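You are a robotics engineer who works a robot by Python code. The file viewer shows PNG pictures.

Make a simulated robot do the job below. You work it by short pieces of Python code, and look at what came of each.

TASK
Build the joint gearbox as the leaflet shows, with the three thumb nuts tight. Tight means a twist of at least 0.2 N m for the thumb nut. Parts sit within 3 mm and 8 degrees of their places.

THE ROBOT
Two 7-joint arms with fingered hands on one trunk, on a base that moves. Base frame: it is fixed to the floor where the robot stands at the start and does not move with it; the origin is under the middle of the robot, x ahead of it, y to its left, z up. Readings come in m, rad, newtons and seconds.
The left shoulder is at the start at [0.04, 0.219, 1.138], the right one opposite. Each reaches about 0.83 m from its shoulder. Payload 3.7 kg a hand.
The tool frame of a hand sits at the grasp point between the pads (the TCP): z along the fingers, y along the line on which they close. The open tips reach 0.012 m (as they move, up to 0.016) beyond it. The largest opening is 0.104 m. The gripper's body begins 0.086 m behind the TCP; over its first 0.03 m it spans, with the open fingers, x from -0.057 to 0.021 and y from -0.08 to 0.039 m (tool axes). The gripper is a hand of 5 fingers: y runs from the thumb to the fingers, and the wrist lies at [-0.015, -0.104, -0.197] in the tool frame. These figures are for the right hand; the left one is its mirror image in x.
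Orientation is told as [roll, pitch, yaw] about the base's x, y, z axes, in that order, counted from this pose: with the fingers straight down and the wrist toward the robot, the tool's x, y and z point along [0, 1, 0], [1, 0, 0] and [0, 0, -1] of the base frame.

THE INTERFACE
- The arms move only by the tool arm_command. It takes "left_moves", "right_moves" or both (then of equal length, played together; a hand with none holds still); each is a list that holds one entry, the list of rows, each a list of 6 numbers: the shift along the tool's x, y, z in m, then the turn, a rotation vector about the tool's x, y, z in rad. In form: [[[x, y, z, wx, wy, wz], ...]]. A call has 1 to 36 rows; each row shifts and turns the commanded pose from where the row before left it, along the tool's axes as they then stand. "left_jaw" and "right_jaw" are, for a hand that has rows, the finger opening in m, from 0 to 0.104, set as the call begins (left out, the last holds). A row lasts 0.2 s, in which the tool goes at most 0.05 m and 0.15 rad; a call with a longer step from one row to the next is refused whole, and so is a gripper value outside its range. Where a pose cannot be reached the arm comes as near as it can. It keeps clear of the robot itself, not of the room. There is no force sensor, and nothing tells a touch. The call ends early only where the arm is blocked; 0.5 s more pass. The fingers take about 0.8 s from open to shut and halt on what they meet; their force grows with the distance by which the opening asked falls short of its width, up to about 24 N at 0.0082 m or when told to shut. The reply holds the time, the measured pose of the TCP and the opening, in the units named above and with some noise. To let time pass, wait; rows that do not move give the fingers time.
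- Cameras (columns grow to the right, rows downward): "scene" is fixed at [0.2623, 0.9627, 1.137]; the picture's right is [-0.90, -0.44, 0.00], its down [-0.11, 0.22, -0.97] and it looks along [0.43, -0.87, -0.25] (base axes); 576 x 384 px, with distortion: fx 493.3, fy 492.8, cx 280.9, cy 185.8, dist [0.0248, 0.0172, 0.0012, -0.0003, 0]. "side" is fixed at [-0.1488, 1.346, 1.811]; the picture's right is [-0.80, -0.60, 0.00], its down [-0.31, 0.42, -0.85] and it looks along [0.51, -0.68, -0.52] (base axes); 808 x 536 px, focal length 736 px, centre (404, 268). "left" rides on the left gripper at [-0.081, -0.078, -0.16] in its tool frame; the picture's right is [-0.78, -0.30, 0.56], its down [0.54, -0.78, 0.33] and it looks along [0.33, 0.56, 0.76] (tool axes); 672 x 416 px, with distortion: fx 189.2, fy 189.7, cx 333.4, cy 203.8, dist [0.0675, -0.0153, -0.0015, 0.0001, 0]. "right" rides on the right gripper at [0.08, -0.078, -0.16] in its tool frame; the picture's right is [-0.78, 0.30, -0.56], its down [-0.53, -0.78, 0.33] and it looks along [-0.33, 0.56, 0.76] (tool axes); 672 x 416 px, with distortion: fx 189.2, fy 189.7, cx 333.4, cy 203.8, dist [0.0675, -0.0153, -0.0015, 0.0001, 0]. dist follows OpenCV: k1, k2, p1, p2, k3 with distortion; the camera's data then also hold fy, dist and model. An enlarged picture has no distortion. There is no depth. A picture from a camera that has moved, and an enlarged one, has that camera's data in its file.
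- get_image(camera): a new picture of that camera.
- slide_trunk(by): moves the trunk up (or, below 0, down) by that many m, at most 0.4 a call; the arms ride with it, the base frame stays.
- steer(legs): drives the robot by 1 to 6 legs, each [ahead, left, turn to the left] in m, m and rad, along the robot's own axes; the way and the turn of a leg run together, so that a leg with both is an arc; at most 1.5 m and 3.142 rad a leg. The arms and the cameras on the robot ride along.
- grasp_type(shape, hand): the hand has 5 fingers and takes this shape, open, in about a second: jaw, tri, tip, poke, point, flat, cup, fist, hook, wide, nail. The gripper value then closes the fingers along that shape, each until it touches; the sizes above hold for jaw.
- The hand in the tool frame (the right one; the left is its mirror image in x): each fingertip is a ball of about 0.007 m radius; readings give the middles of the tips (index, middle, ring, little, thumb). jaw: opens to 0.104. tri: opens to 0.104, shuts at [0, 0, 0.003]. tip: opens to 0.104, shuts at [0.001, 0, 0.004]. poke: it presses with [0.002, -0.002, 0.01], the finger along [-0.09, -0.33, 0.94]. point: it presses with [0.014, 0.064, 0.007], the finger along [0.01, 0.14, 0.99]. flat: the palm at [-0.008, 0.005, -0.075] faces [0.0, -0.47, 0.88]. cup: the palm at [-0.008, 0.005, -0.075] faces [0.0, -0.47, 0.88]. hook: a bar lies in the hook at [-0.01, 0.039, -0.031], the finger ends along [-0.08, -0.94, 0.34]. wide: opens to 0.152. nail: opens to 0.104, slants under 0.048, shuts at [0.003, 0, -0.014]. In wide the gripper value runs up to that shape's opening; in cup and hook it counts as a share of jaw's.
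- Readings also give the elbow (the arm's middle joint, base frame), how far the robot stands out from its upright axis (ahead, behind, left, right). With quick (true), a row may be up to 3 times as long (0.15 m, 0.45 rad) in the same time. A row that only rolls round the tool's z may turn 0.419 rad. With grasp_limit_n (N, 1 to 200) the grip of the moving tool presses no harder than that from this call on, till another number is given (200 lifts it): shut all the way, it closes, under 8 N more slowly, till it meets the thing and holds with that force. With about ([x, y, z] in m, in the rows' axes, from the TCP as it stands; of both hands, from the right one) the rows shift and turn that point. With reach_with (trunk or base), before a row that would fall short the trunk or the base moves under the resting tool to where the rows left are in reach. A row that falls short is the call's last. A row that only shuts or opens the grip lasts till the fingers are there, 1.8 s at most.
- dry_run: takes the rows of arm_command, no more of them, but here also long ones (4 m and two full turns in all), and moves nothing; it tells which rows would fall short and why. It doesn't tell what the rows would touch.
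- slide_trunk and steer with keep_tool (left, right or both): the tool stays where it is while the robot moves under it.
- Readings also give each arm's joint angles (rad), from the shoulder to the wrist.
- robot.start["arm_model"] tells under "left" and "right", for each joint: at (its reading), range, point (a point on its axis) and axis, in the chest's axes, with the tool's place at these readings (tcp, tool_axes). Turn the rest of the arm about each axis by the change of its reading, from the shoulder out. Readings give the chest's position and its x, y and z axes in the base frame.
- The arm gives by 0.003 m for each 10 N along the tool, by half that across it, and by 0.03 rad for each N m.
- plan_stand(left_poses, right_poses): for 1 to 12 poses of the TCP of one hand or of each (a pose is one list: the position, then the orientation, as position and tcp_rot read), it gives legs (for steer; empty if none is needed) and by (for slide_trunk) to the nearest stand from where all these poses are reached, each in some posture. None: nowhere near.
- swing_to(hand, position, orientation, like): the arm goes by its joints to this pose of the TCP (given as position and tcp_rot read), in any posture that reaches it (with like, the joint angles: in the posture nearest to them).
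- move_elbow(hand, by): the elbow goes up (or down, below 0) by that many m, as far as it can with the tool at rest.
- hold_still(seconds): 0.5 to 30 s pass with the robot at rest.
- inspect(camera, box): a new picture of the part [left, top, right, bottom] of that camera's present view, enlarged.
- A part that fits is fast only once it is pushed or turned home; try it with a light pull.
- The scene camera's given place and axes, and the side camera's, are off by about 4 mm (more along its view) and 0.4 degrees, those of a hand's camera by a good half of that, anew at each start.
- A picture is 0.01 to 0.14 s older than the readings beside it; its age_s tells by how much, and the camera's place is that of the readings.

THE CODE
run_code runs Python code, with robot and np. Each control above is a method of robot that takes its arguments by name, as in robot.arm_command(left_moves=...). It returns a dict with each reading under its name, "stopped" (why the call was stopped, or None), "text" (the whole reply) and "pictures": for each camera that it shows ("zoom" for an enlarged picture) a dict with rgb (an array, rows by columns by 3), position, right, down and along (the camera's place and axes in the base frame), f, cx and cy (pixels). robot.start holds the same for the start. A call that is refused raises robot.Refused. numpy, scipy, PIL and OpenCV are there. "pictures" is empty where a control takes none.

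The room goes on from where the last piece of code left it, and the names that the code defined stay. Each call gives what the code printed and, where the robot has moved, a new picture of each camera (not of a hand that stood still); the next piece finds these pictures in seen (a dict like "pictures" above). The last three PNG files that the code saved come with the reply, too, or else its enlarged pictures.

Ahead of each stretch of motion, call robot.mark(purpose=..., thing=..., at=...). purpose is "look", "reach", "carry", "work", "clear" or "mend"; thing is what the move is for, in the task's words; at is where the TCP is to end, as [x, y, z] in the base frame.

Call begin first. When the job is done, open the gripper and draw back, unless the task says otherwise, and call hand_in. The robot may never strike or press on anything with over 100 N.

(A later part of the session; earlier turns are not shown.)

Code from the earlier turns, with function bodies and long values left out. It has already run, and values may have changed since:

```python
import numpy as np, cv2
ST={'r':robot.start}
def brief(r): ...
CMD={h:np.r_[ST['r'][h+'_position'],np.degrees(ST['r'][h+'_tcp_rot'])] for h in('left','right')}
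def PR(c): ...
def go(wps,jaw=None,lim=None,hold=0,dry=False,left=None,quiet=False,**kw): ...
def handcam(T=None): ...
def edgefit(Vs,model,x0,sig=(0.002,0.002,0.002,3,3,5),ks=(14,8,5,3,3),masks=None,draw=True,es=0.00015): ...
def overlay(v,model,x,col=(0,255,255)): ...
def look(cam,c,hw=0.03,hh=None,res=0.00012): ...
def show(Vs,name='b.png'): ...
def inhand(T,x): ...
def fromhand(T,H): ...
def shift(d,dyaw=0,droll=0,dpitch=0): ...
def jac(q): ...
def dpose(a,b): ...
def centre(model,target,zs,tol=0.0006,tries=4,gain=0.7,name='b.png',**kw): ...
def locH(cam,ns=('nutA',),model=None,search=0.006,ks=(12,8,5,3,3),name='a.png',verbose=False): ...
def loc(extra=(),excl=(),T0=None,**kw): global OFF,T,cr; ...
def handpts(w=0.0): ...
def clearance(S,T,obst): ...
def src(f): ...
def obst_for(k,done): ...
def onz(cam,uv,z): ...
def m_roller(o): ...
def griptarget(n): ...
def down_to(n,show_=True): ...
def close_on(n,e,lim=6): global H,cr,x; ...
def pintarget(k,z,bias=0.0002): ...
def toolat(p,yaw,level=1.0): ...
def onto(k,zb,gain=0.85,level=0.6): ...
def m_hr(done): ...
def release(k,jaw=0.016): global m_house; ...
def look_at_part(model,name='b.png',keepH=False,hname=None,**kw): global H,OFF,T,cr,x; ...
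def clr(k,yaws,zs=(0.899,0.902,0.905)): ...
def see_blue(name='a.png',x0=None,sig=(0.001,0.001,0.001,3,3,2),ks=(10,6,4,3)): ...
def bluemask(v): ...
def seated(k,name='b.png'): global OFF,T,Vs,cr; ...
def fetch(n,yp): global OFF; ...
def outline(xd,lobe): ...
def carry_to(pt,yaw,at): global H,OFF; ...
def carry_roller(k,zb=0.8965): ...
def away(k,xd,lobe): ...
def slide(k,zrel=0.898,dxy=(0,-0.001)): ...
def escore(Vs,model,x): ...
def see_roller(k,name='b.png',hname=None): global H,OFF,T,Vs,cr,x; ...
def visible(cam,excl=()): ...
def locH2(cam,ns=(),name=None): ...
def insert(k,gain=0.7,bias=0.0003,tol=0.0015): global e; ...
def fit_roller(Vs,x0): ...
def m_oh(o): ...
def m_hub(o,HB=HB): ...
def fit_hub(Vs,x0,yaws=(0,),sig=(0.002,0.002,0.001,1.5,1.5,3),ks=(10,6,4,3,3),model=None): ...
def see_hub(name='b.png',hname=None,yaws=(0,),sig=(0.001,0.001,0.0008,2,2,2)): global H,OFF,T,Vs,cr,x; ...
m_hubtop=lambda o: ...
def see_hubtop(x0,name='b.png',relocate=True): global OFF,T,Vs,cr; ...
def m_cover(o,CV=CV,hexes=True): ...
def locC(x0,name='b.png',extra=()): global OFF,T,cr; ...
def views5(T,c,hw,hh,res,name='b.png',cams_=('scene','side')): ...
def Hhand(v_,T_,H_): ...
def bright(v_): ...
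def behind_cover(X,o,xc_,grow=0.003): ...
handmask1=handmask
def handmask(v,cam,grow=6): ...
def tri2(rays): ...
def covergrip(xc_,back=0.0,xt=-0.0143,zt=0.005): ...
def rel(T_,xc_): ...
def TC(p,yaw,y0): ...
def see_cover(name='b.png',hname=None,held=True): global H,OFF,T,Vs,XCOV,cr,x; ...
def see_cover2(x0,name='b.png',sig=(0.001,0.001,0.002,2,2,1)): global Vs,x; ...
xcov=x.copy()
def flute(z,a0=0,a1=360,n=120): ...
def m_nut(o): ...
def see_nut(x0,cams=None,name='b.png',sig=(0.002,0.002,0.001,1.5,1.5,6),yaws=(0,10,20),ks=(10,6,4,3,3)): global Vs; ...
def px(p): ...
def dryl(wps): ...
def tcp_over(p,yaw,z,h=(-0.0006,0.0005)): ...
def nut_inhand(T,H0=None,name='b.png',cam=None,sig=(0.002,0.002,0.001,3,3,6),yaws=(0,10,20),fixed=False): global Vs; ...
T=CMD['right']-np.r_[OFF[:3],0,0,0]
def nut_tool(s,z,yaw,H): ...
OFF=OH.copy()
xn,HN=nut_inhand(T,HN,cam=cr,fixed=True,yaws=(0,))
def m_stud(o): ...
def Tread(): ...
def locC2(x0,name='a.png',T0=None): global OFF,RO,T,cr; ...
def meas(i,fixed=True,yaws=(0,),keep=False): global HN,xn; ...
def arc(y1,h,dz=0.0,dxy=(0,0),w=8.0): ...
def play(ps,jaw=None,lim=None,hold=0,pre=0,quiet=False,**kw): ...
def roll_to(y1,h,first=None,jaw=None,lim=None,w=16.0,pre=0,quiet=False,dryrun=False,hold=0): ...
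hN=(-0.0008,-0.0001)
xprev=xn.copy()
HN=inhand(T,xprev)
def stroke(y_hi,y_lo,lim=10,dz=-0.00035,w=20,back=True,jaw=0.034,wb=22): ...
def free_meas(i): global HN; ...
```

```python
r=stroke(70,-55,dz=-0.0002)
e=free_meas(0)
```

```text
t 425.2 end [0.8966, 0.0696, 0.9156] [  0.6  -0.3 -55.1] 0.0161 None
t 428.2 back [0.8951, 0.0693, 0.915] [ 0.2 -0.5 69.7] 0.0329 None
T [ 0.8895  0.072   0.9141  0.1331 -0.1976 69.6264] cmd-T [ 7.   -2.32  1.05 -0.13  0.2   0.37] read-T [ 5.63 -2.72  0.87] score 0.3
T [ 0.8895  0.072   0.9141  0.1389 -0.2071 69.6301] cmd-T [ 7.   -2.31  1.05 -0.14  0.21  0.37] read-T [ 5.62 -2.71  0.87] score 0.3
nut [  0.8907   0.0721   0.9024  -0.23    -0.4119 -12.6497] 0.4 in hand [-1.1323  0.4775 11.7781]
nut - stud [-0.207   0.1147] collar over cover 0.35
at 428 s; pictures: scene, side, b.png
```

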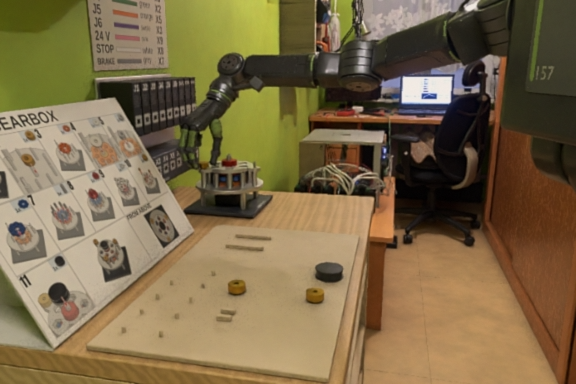

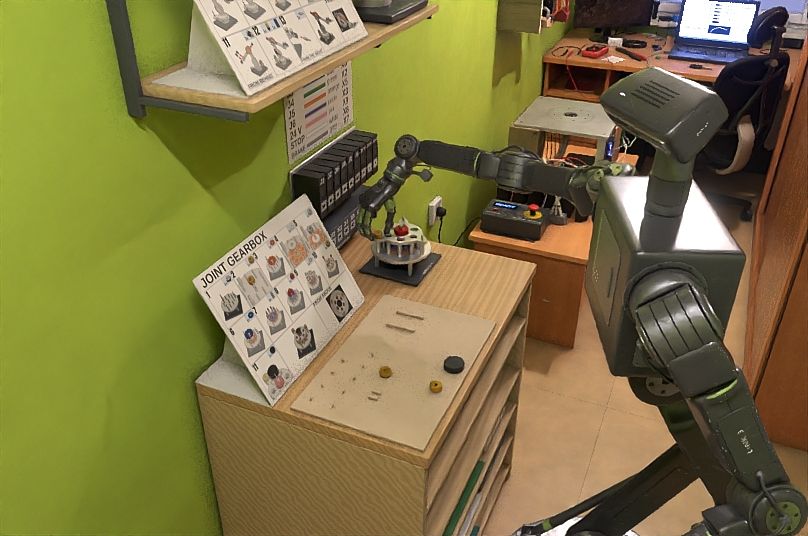

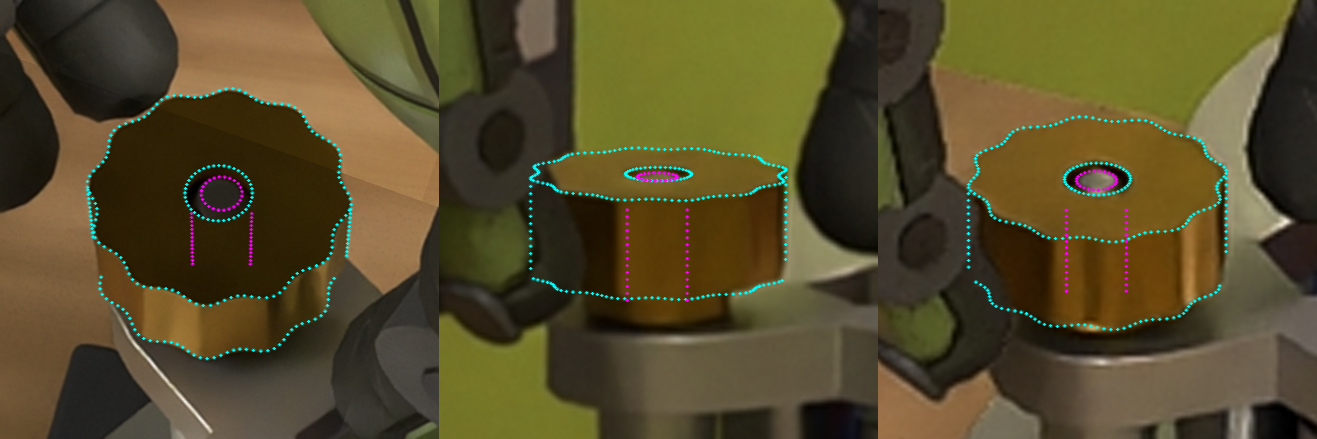

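```python
def slip(name='b.png'):
    global HN
    Tq=CMD['right']-np.r_[OFF[:3],0,0,0]; cam=handcam(Tq)
    x0=fromhand(Tq,HN); x0[3:5]=0; x0[:2]=tcp_axis(Tq); v=look(cam,x0[:3]+[0,0,0.009],0.026,res=0.0001); best=[]
    for dy in (0,10,20):
        xx=edgefit([v],m_nut,x0+[0,0,0,0,0,dy],sig=(0.002,0.002,0.0005,0.5,0.5,6),ks=(12,8,5,3,3),masks=[handmask1(v,cam,3)],draw=False); best.append((escore([v],m_nut,xx),xx))
    sc,xx=max(best,key=lambda t:t[0]); overlay(v,m_nut,xx); r=ST['r']
    print('   cmd yaw',round(Tq[5],1),'read',round(np.degrees(r['right_tcp_rot'][2]),2),'nut in hand yaw',round((xx[5]-Tq[5])%30,1),'nut yaw mod30',round(xx[5]%30,1),'pos',(inhand(Tq,xx)[0]*1000).round(1),'sc',round(sc,2),'w',r['right_gripper_width'],np.array(r['right_fingertips'])[[0,1,4]].tolist())
    return v
def tcp_axis(Tq):
    p,R=PR(Tq); return (p+R@np.array([hN[0],hN[1],0]))[:2]
vs=[slip()]
roll_to(25,hN,pre=1,jaw=0.0,lim=16,w=14,quiet=True); vs.append(slip())
show(vs)
```

```text
cmd yaw 70.0 read 69.67 nut in hand yaw 8.2 nut yaw mod30 18.2 pos [-1.1  0.5 12. ] sc 0.4 w 0.0329 [[0.0093, 0.024, 0.004], [-0.0085, 0.0232, 0.0043], [-0.0004, -0.0246, 0.0031]]
   cmd yaw 25.0 read 24.87 nut in hand yaw 11.9 nut yaw mod30 6.9 pos [-1.3 -0.5 11.8] sc 0.29 w 0.0177 [[0.0089, 0.0135, 0.0041], [-0.009, 0.0156, 0.004], [-0.0003, -0.0172, 0.0031]]
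at 431 s; pictures: scene, right, side, b.png
```

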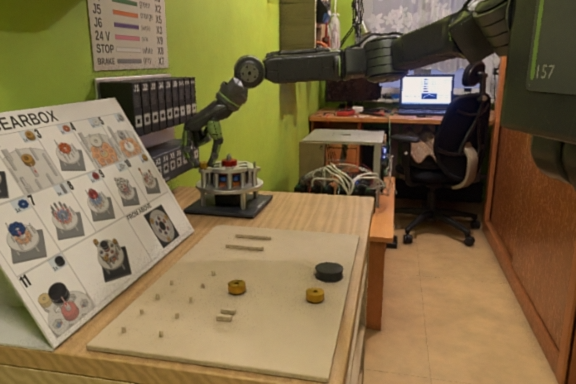

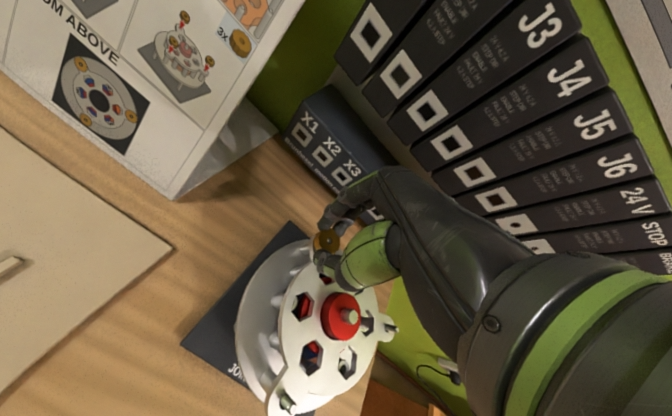

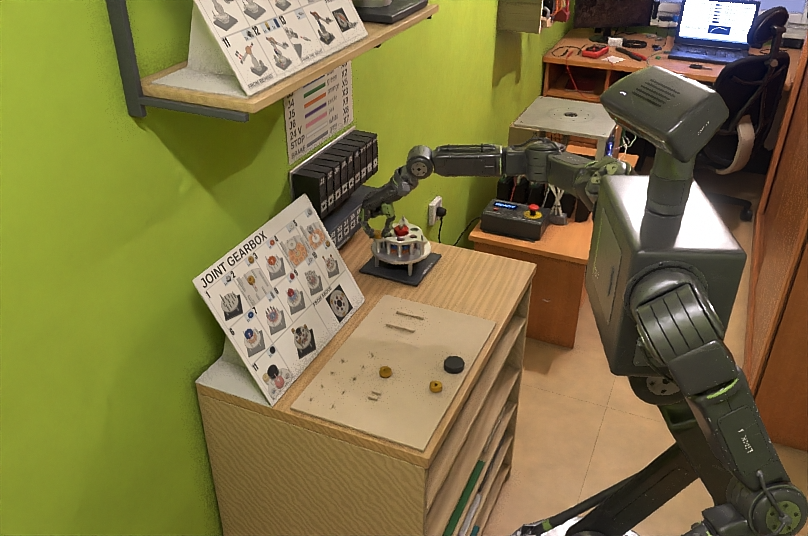

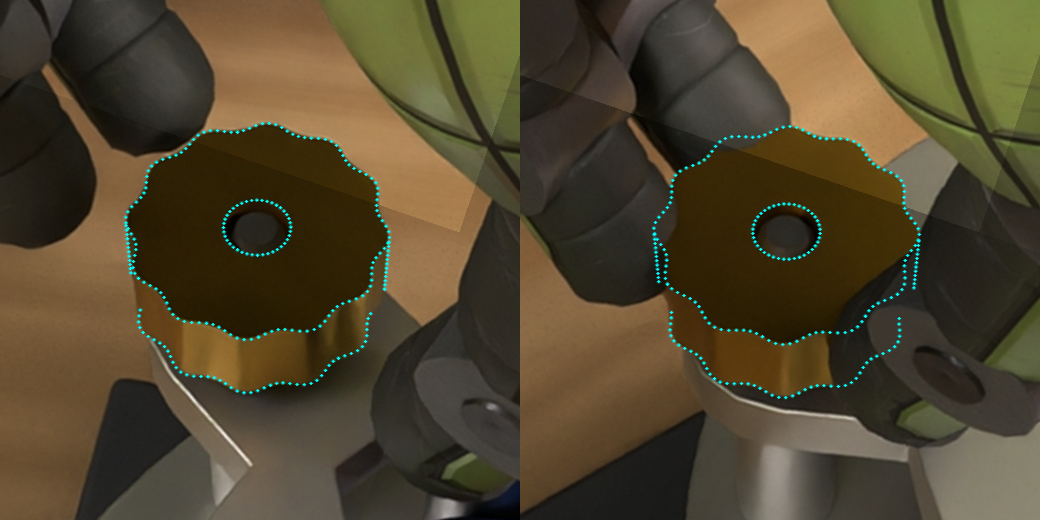

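```python
roll_to(-15,hN,w=14,quiet=True); vs=[slip()]
if abs(np.degrees(ST['r']['right_tcp_rot'][2])+15)<0.25 or True:
    pass
show(vs)
```

```text
cmd yaw -15.0 read -15.3 nut in hand yaw 12.3 nut yaw mod30 27.3 pos [-1.3 -0.8 11.8] sc 0.29 w 0.0172 [[0.0087, 0.0123, 0.0038], [-0.009, 0.0156, 0.004], [-0.0003, -0.0172, 0.0031]]
at 432 s; pictures: scene, right, side, b.png
```

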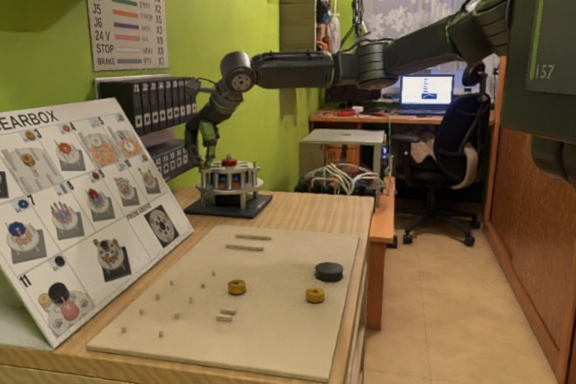

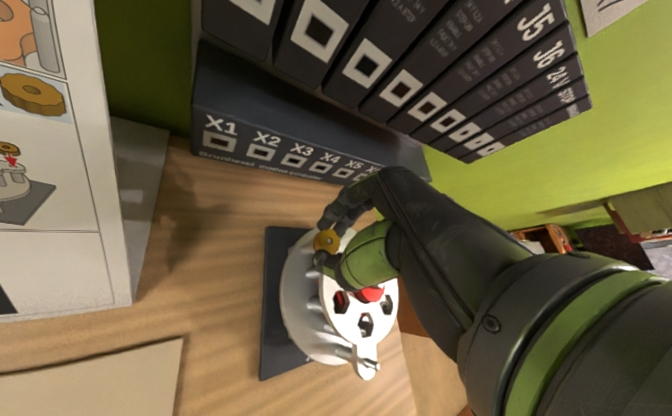

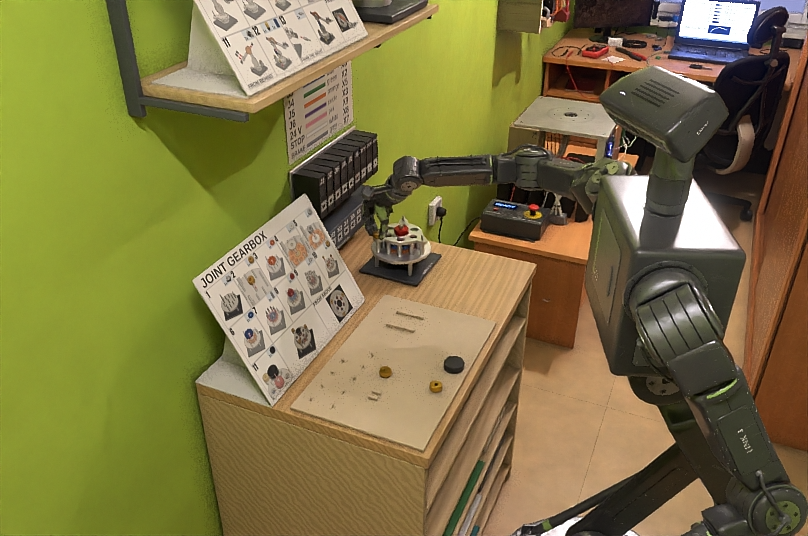

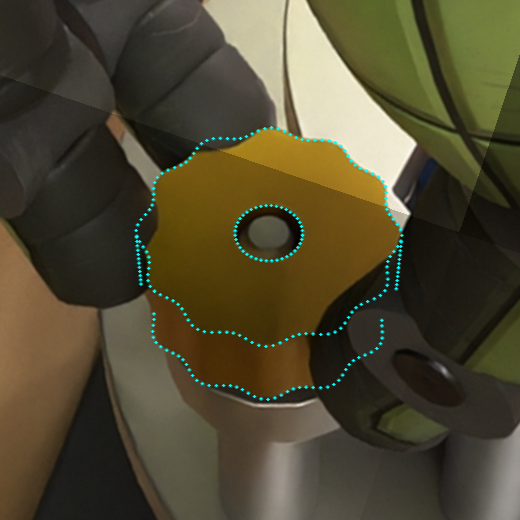

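```python
roll_to(-55,hN,w=14,quiet=True); vs=[slip()]
show(vs)
```

```text
cmd yaw -55.0 read -55.23 nut in hand yaw 13.9 nut yaw mod30 18.9 pos [-1.3 -0.5 11.9] sc 0.33 w 0.0167 [[0.0087, 0.0123, 0.0038], [-0.009, 0.0156, 0.004], [-0.0004, -0.0164, 0.0037]]
at 433 s; pictures: scene, right, side, b.png
```

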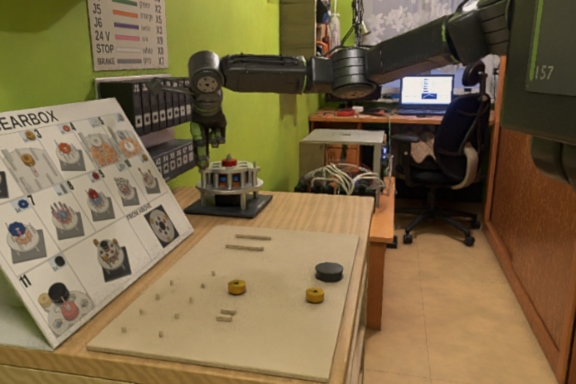

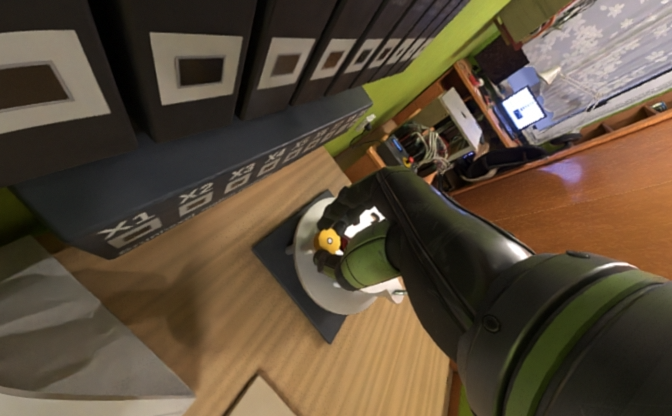

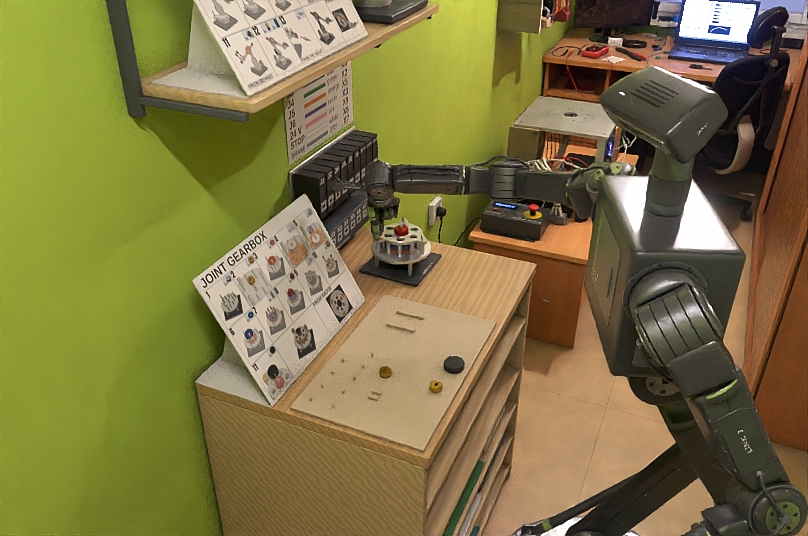

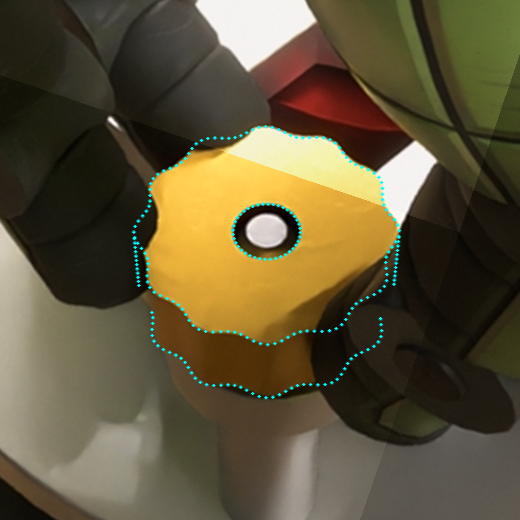

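```python
roll_to(70,hN,first=[0,0,0.0002],jaw=0.034,w=22,quiet=True)
e=free_meas(0)
vs=[slip()]
roll_to(45,hN,pre=1,jaw=0.0,lim=24,w=10,quiet=True); vs.append(slip())
show(vs,'a.png')
```

```text
T [ 0.8906  0.0724  0.9145  0.0588 -0.0989 69.8529] cmd-T [ 5.85 -2.66  0.92 -0.06  0.1   0.15] read-T [ 5.47 -1.66 -0.16] score 0.3
T [ 0.8906  0.0724  0.9145  0.0684 -0.0957 69.8667] cmd-T [ 5.87 -2.65  0.91 -0.07  0.1   0.13] read-T [ 5.49 -1.65 -0.17] score 0.3
nut [  0.8907   0.072    0.902   -0.3226  -0.299  -10.4186] 0.42 in hand [-0.2517 -0.2706 12.4395]
nut - stud [-0.1577  0.0387] collar over cover 0.03
   cmd yaw 70.0 read 69.9 nut in hand yaw 9.9 nut yaw mod30 19.9 pos [-0.2 -0.2 12.7] sc 0.42 w 0.0351 [[0.0089, 0.0241, 0.0039], [-0.0098, 0.0238, 0.0049], [0.0001, -0.0251, 0.0036]]
   cmd yaw 45.0 read 44.92 nut in hand yaw 11.5 nut yaw mod30 26.5 pos [-0.7 -0.5 12.4] sc 0.25 w 0.0142 [[0.0085, 0.0146, 0.0043], [-0.0103, 0.0138, 0.0047], [0.0003, -0.0172, 0.0017]]
at 439 s; pictures: scene, right, side, b.png, a.png
```

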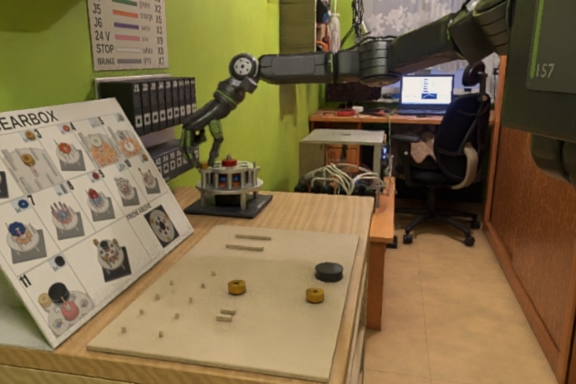

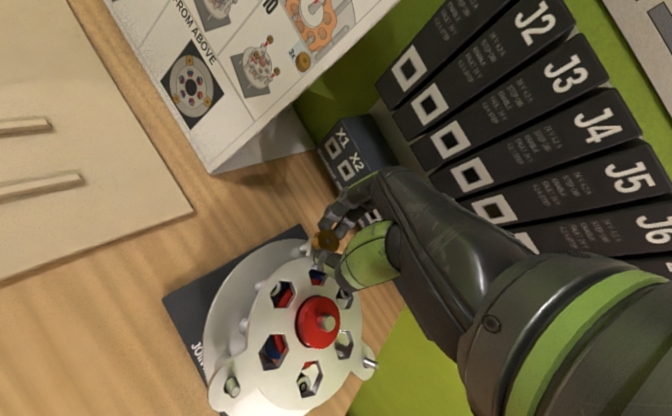

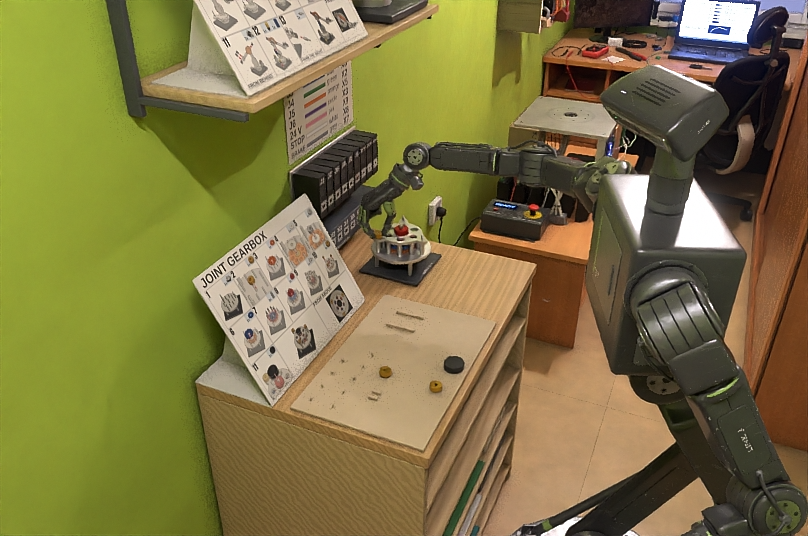

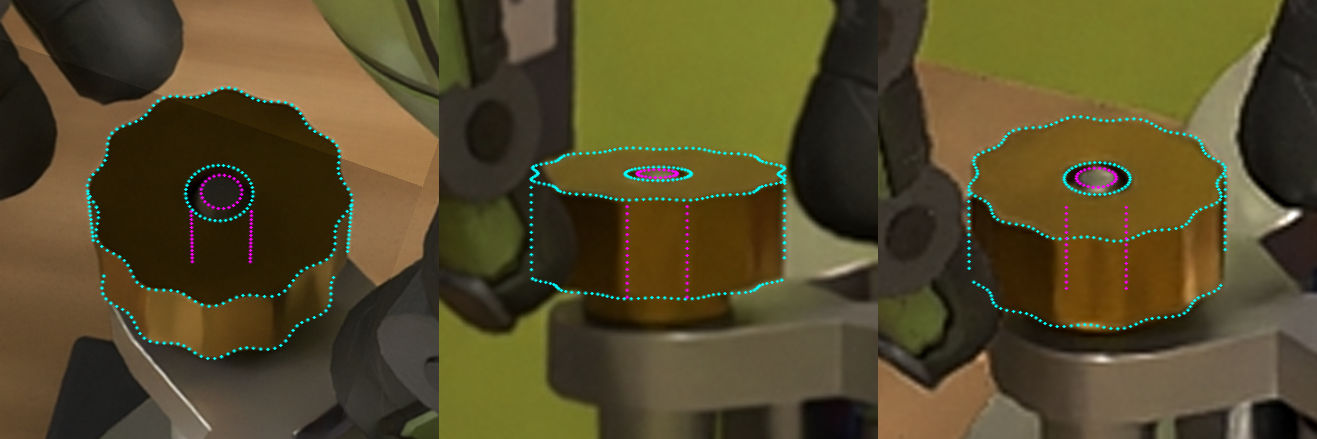

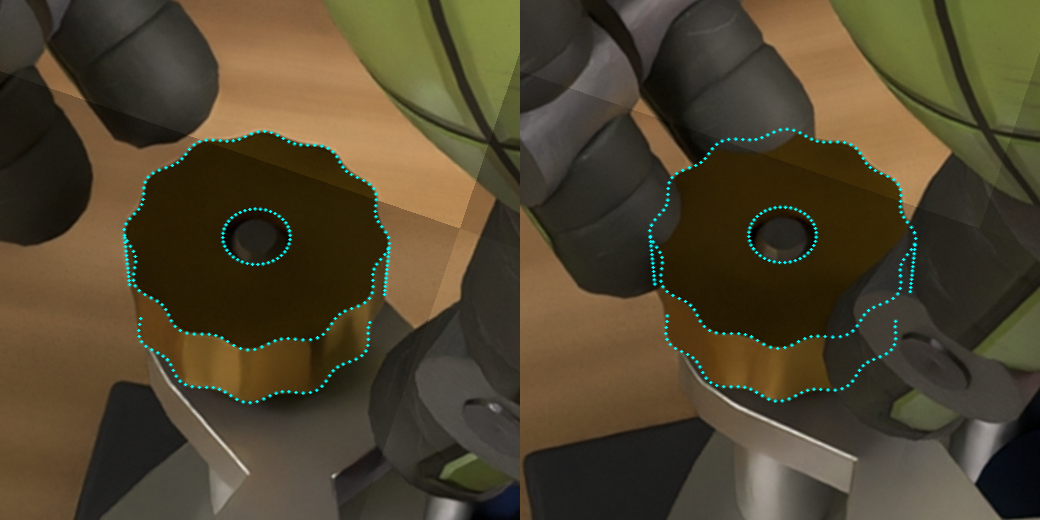

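```python
vs=[]; LOG=[]
def slipv():
    import io,contextlib
    b=io.StringIO()
    with contextlib.redirect_stdout(b): v=slip()
    s=b.getvalue(); print(s,end=''); y=float(s.split('nut in hand yaw')[1].split()[0]); return v,y
y0=11.5
for yy in (22,0,-22):
    roll_to(yy,hN,w=10,quiet=True); v,y=slipv(); vs.append(v)
    d=(y-y0+5)%30-5; y0=y
    if d>3 or np.degrees(ST['r']['right_tcp_rot'][2])-yy>0.2: break
show(vs,'a.png')
```

```text
cmd yaw 22.0 read 21.83 nut in hand yaw 13.3 nut yaw mod30 5.3 pos [-1.  -1.1 12.5] sc 0.25 w 0.0143 [[0.0085, 0.0146, 0.0043], [-0.0098, 0.0126, 0.0037], [-0.0004, -0.0176, 0.0016]]
   cmd yaw 0.0 read -0.23 nut in hand yaw 16.4 nut yaw mod30 16.4 pos [-1.6 -1.  12.4] sc 0.24 w 0.0143 [[0.0074, 0.013, 0.0046], [-0.0095, 0.0143, 0.0039], [-0.0024, -0.0172, 0.0015]]
at 441 s; pictures: scene, right, side, a.png
```

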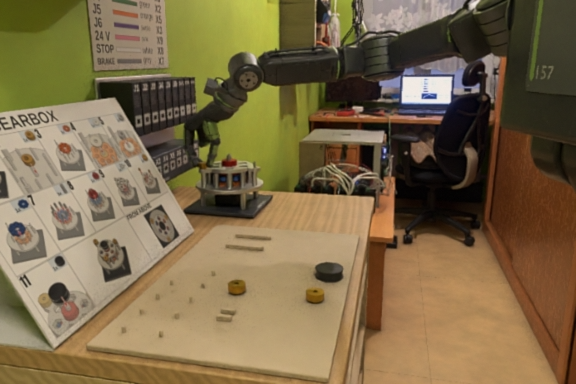

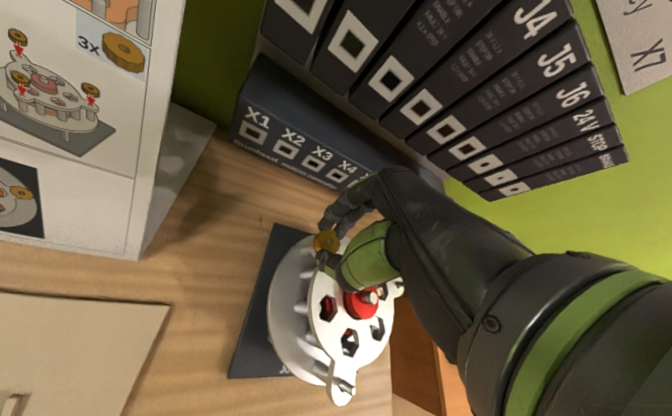

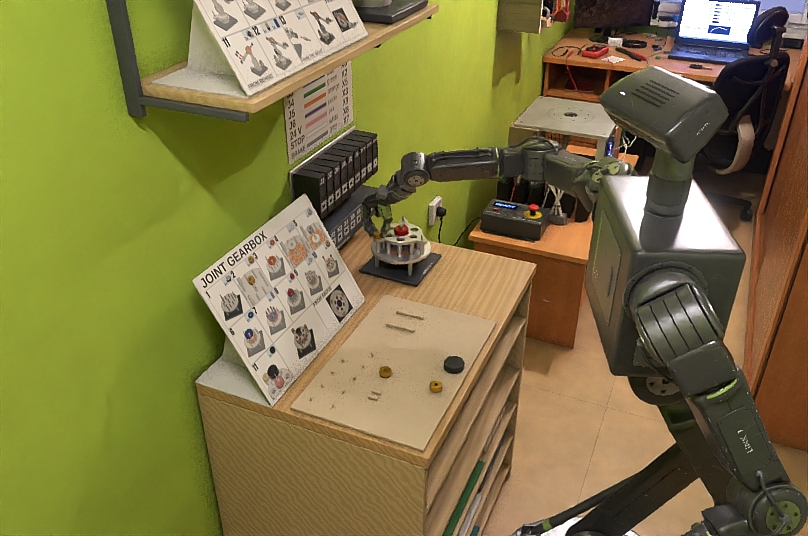

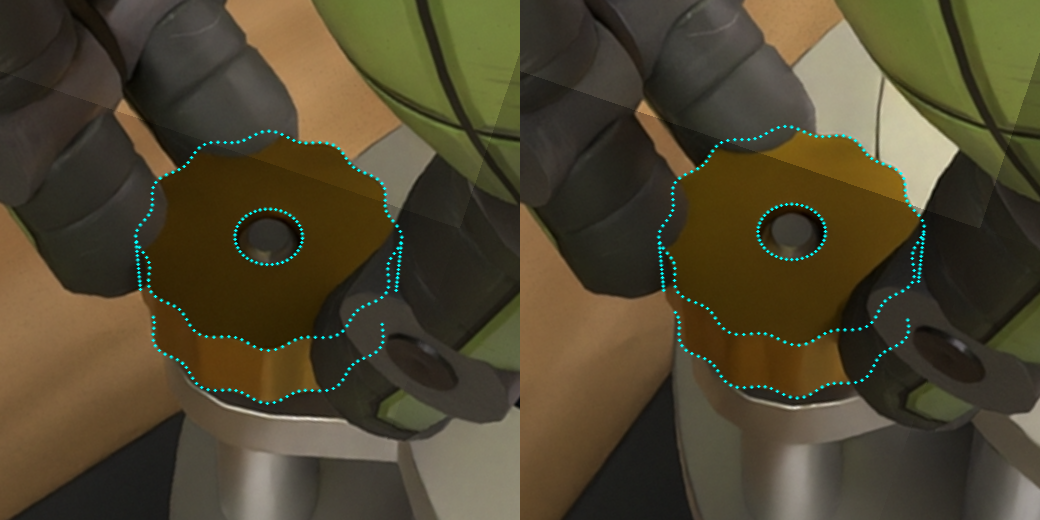

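```python
vs=[]
for yy in (-20,-40):
    roll_to(yy,hN,w=10,quiet=True); v,y=slipv(); vs.append(v); print(ST['r']['right_position'],np.degrees(ST['r']['right_tcp_rot']))
    d=(y-y0+5)%30-5; y0=y
    if d>9: break
show(vs,'a.png')
```

```text
cmd yaw -20.0 read -20.05 nut in hand yaw 18.9 nut yaw mod30 28.9 pos [-1.6 -1.  12.5] sc 0.25 w 0.0141 [[0.0074, 0.013, 0.0046], [-0.0095, 0.0143, 0.0039], [-0.0024, -0.0172, 0.0015]]
[0.8965, 0.0727, 0.9146] [  0.      -0.1719 -20.0535]
   cmd yaw -40.0 read -39.99 nut in hand yaw 20.7 nut yaw mod30 10.7 pos [-1.5 -0.9 12.3] sc 0.26 w 0.0141 [[0.0074, 0.013, 0.0046], [-0.0095, 0.0143, 0.0039], [-0.0024, -0.0172, 0.0015]]
[0.8969, 0.0725, 0.9146] [  0.2865   0.1719 -39.9925]
at 443 s; pictures: scene, right, side, a.png
```

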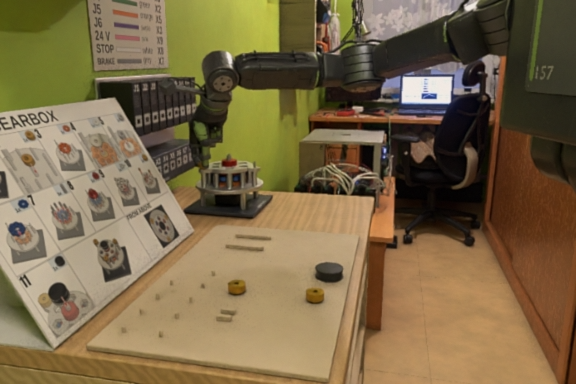

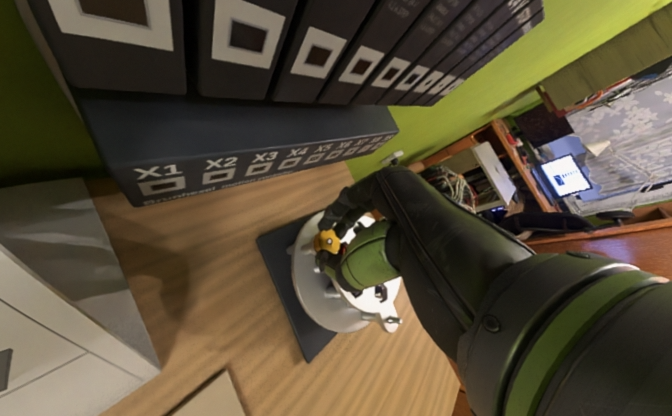

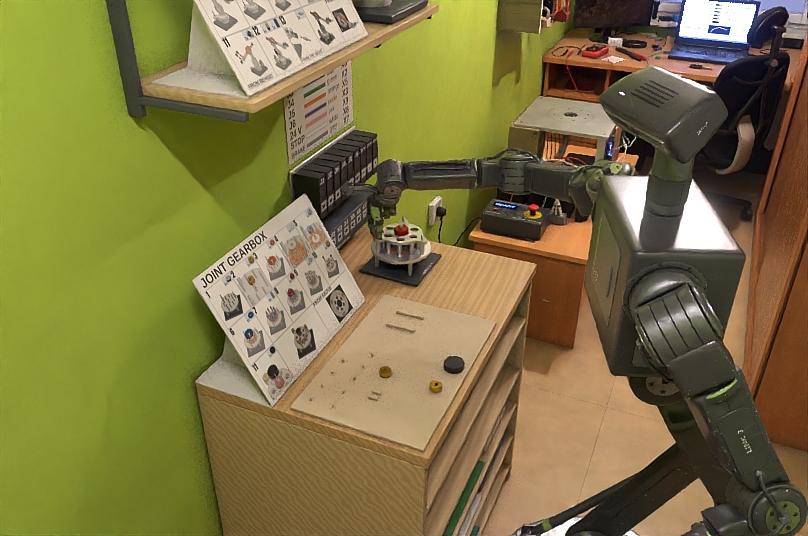

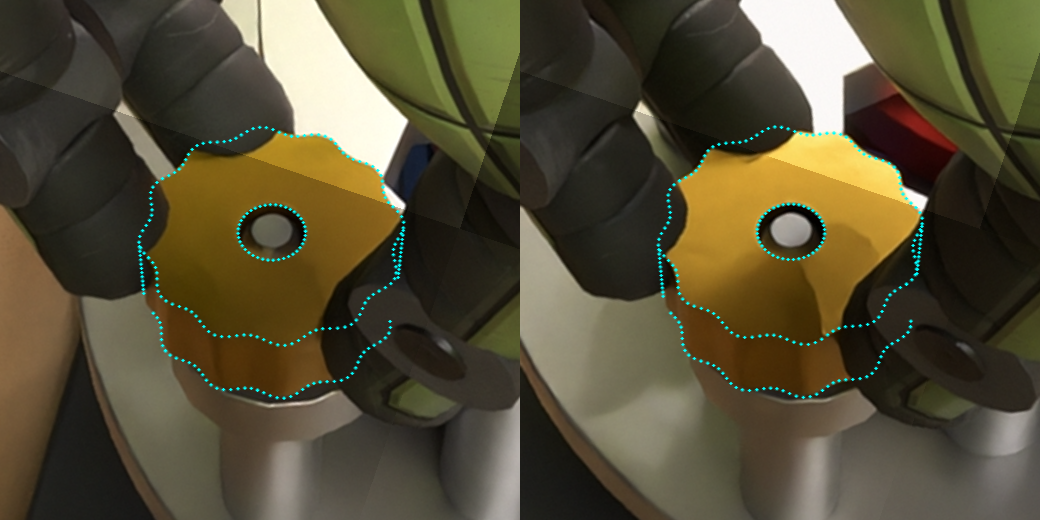

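```python
vs=[]
roll_to(-56,hN,w=10,quiet=True); v,y=slipv(); vs.append(v); print(ST['r']['right_position'],np.degrees(ST['r']['right_tcp_rot']))
roll_to(70,hN,first=[0,0,-0.0003],jaw=0.034,w=22,quiet=True)
e=free_meas(0)
v,y0=slipv(); vs.append(v)
show(vs,'a.png')
```

```text
cmd yaw -56.0 read -56.15 nut in hand yaw 26.7 nut yaw mod30 0.7 pos [-1.6 -1.1 12.4] sc 0.29 w 0.0142 [[0.0074, 0.013, 0.0046], [-0.0095, 0.0143, 0.0039], [-0.0031, -0.0169, 0.0015]]
[0.8991, 0.0719, 0.9151] [  0.      -0.0573 -56.1499]
T [ 0.89    0.0736  0.9148  0.1326  0.0015 69.8786] cmd-T [ 6.48 -3.86  0.27 -0.13 -0.    0.12] read-T [ 6.51 -2.17 -0.81] score 0.3
T [ 0.89    0.0736  0.9148  0.129   0.001  69.8648] cmd-T [ 6.45 -3.86  0.3  -0.13 -0.    0.14] read-T [ 6.48 -2.17 -0.78] score 0.3
nut [ 0.8908  0.072   0.9019 -0.3474 -0.2076  1.7798] 0.42 in hand [-1.2889 -1.1884 12.9063]
nut - stud [-0.1025  0.0184] collar over cover -0.13
   cmd yaw 70.0 read 69.84 nut in hand yaw 21.5 nut yaw mod30 1.5 pos [-1.3 -1.1 13.1] sc 0.4 w 0.0357 [[0.0088, 0.0242, 0.0045], [-0.0081, 0.0242, 0.0039], [0.0004, -0.0249, 0.003]]
at 447 s; pictures: scene, right, side, b.png, a.png
```

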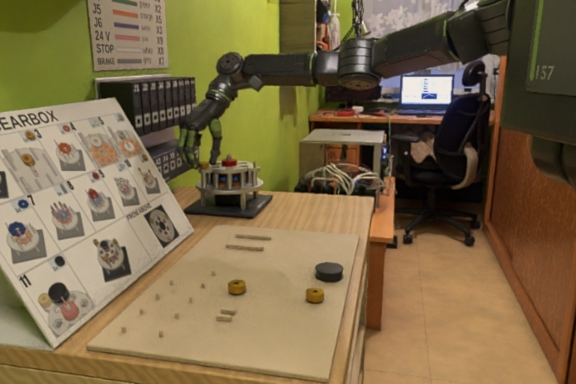

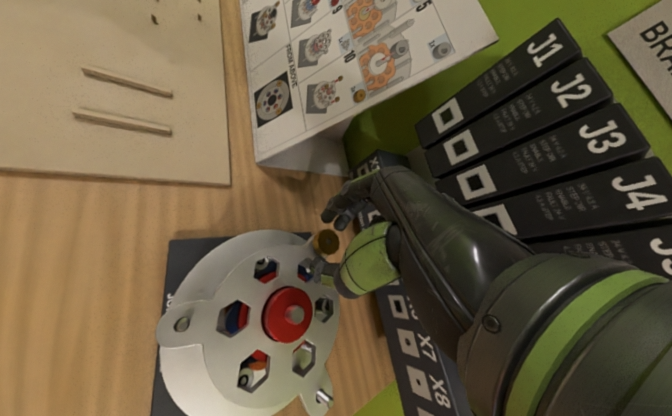

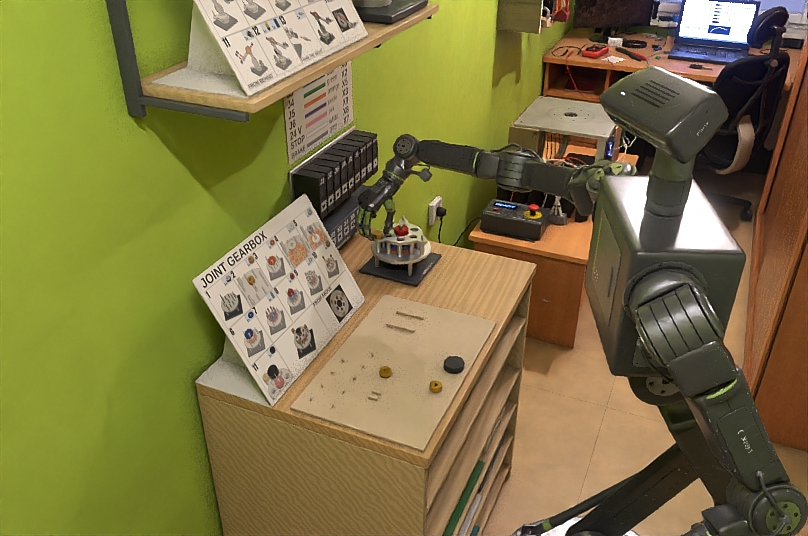

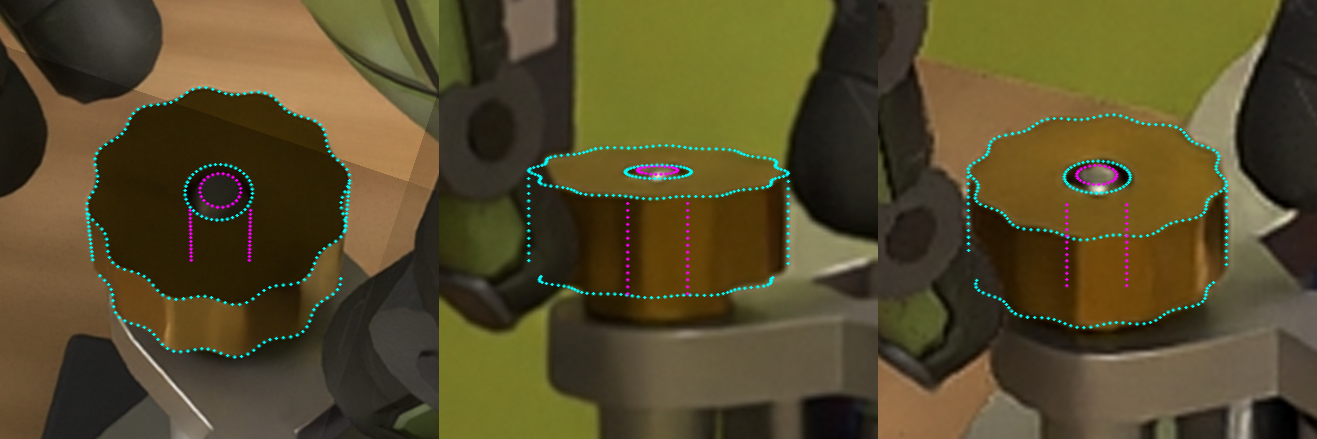

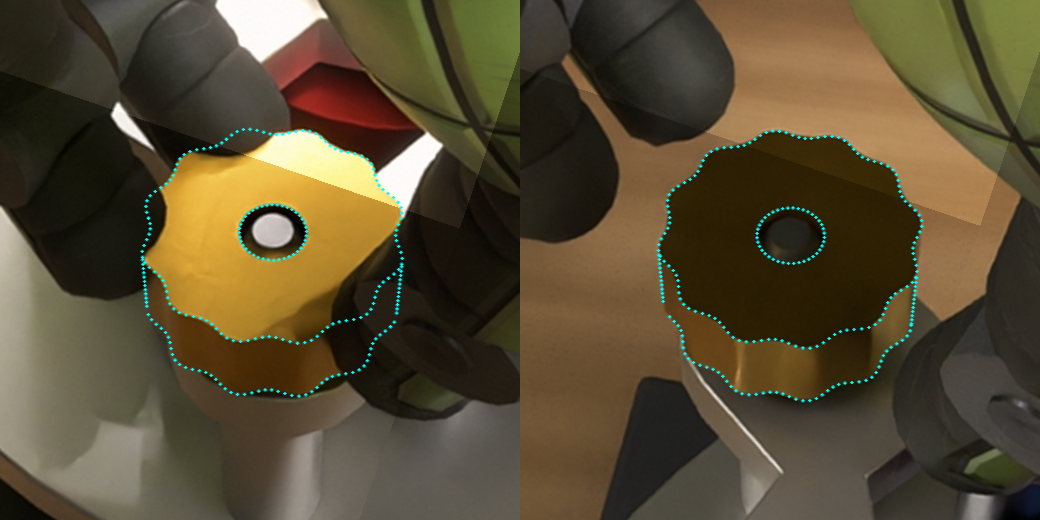

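```python
vs=[]
go([shift([0.0005,-0.0006,-0.0005])],v=0.003,quiet=True) if False else None
first=True
for yy in (56,42,28):
    if first: roll_to(yy,hN,pre=1,jaw=0.0,lim=200,w=7,quiet=True); first=False
    else: roll_to(yy,hN,w=7,quiet=True)
    v,y=slipv(); vs.append(v); print(ST['r']['right_position'],np.degrees(ST['r']['right_tcp_rot']),ST['r']['right_joint angles'])
    d=(y-y0+5)%30-5; y0=y
    if d>11.5: break
show(vs,'a.png')
```

```text
cmd yaw 56.0 read 56.09 nut in hand yaw 5.4 nut yaw mod30 1.4 pos [-2.7 -0.9 12.8] sc 0.24 w 0.0146 [[0.01, 0.011, 0.004], [-0.0081, 0.0157, 0.0038], [-0.0031, -0.0168, 0.0018]]
[0.8953, 0.0722, 0.9143] [ 0.1719 -0.0573 56.0926] [1.009, 1.143, -0.923, 0.909, 1.773, -1.052, -0.813]
at 449 s; pictures: scene, right, side, a.png
```

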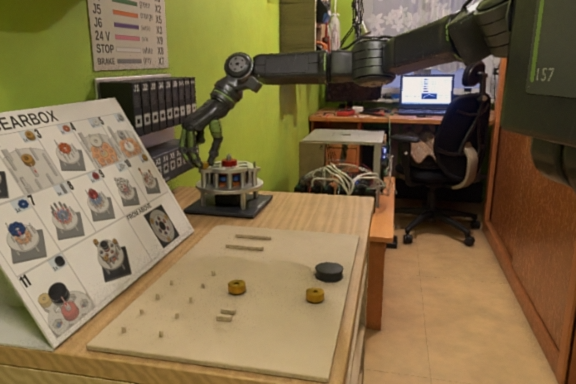

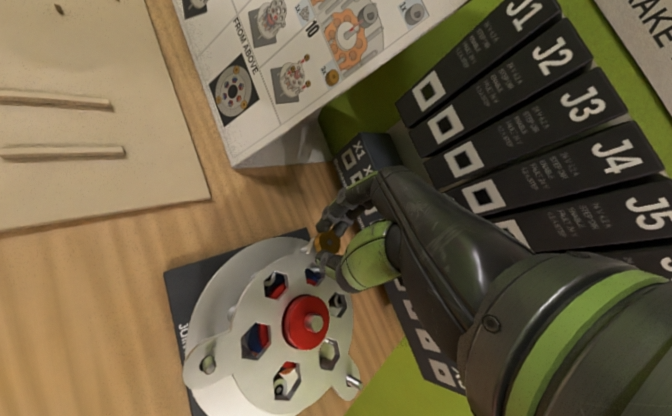

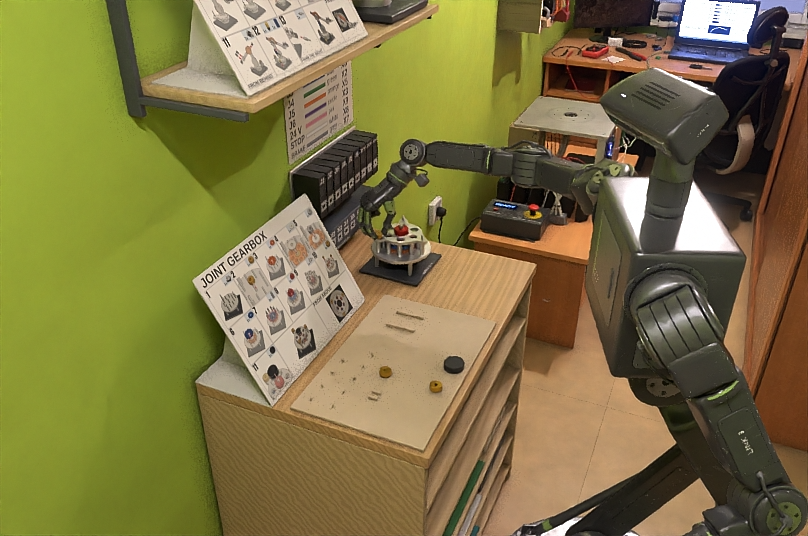

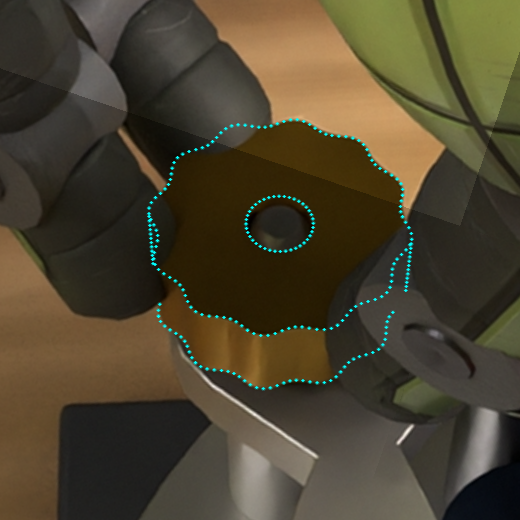

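```python
vs=[]
for yy in (44,32):
    roll_to(yy,hN,w=7,quiet=True)
    v,y=slipv(); vs.append(v); print(ST['r']['right_position'],np.degrees(ST['r']['right_tcp_rot']),ST['r']['right_joint angles'])
    d=(y-y0+5)%30-5; y0=y
    if d>10.5 and yy<40: break
show(vs,'a.png')
```

```text
cmd yaw 44.0 read 44.18 nut in hand yaw 17.4 nut yaw mod30 1.4 pos [-2.4 -0.4 12.8] sc 0.26 w 0.0136 [[0.0107, 0.0098, 0.0043], [-0.011, 0.015, 0.0036], [-0.0034, -0.0169, 0.0012]]
[0.8957, 0.0719, 0.9143] [ 0.4011 -0.1719 44.175 ] [0.972, 1.206, -0.958, 1.063, 1.656, -0.92, -0.475]
   cmd yaw 32.0 read 32.37 nut in hand yaw 27.4 nut yaw mod30 29.4 pos [-2.6  0.2 12.9] sc 0.17 w 0.0136 [[0.0098, 0.0103, 0.0026], [-0.0101, 0.0151, 0.0038], [-0.0023, -0.0158, 0.002]]
[0.8955, 0.0727, 0.9144] [ 0.      0.1719 32.3721] [0.969, 1.244, -1.004, 1.187, 1.461, -0.852, -0.093]
at 451 s; pictures: scene, right, side, a.png
```

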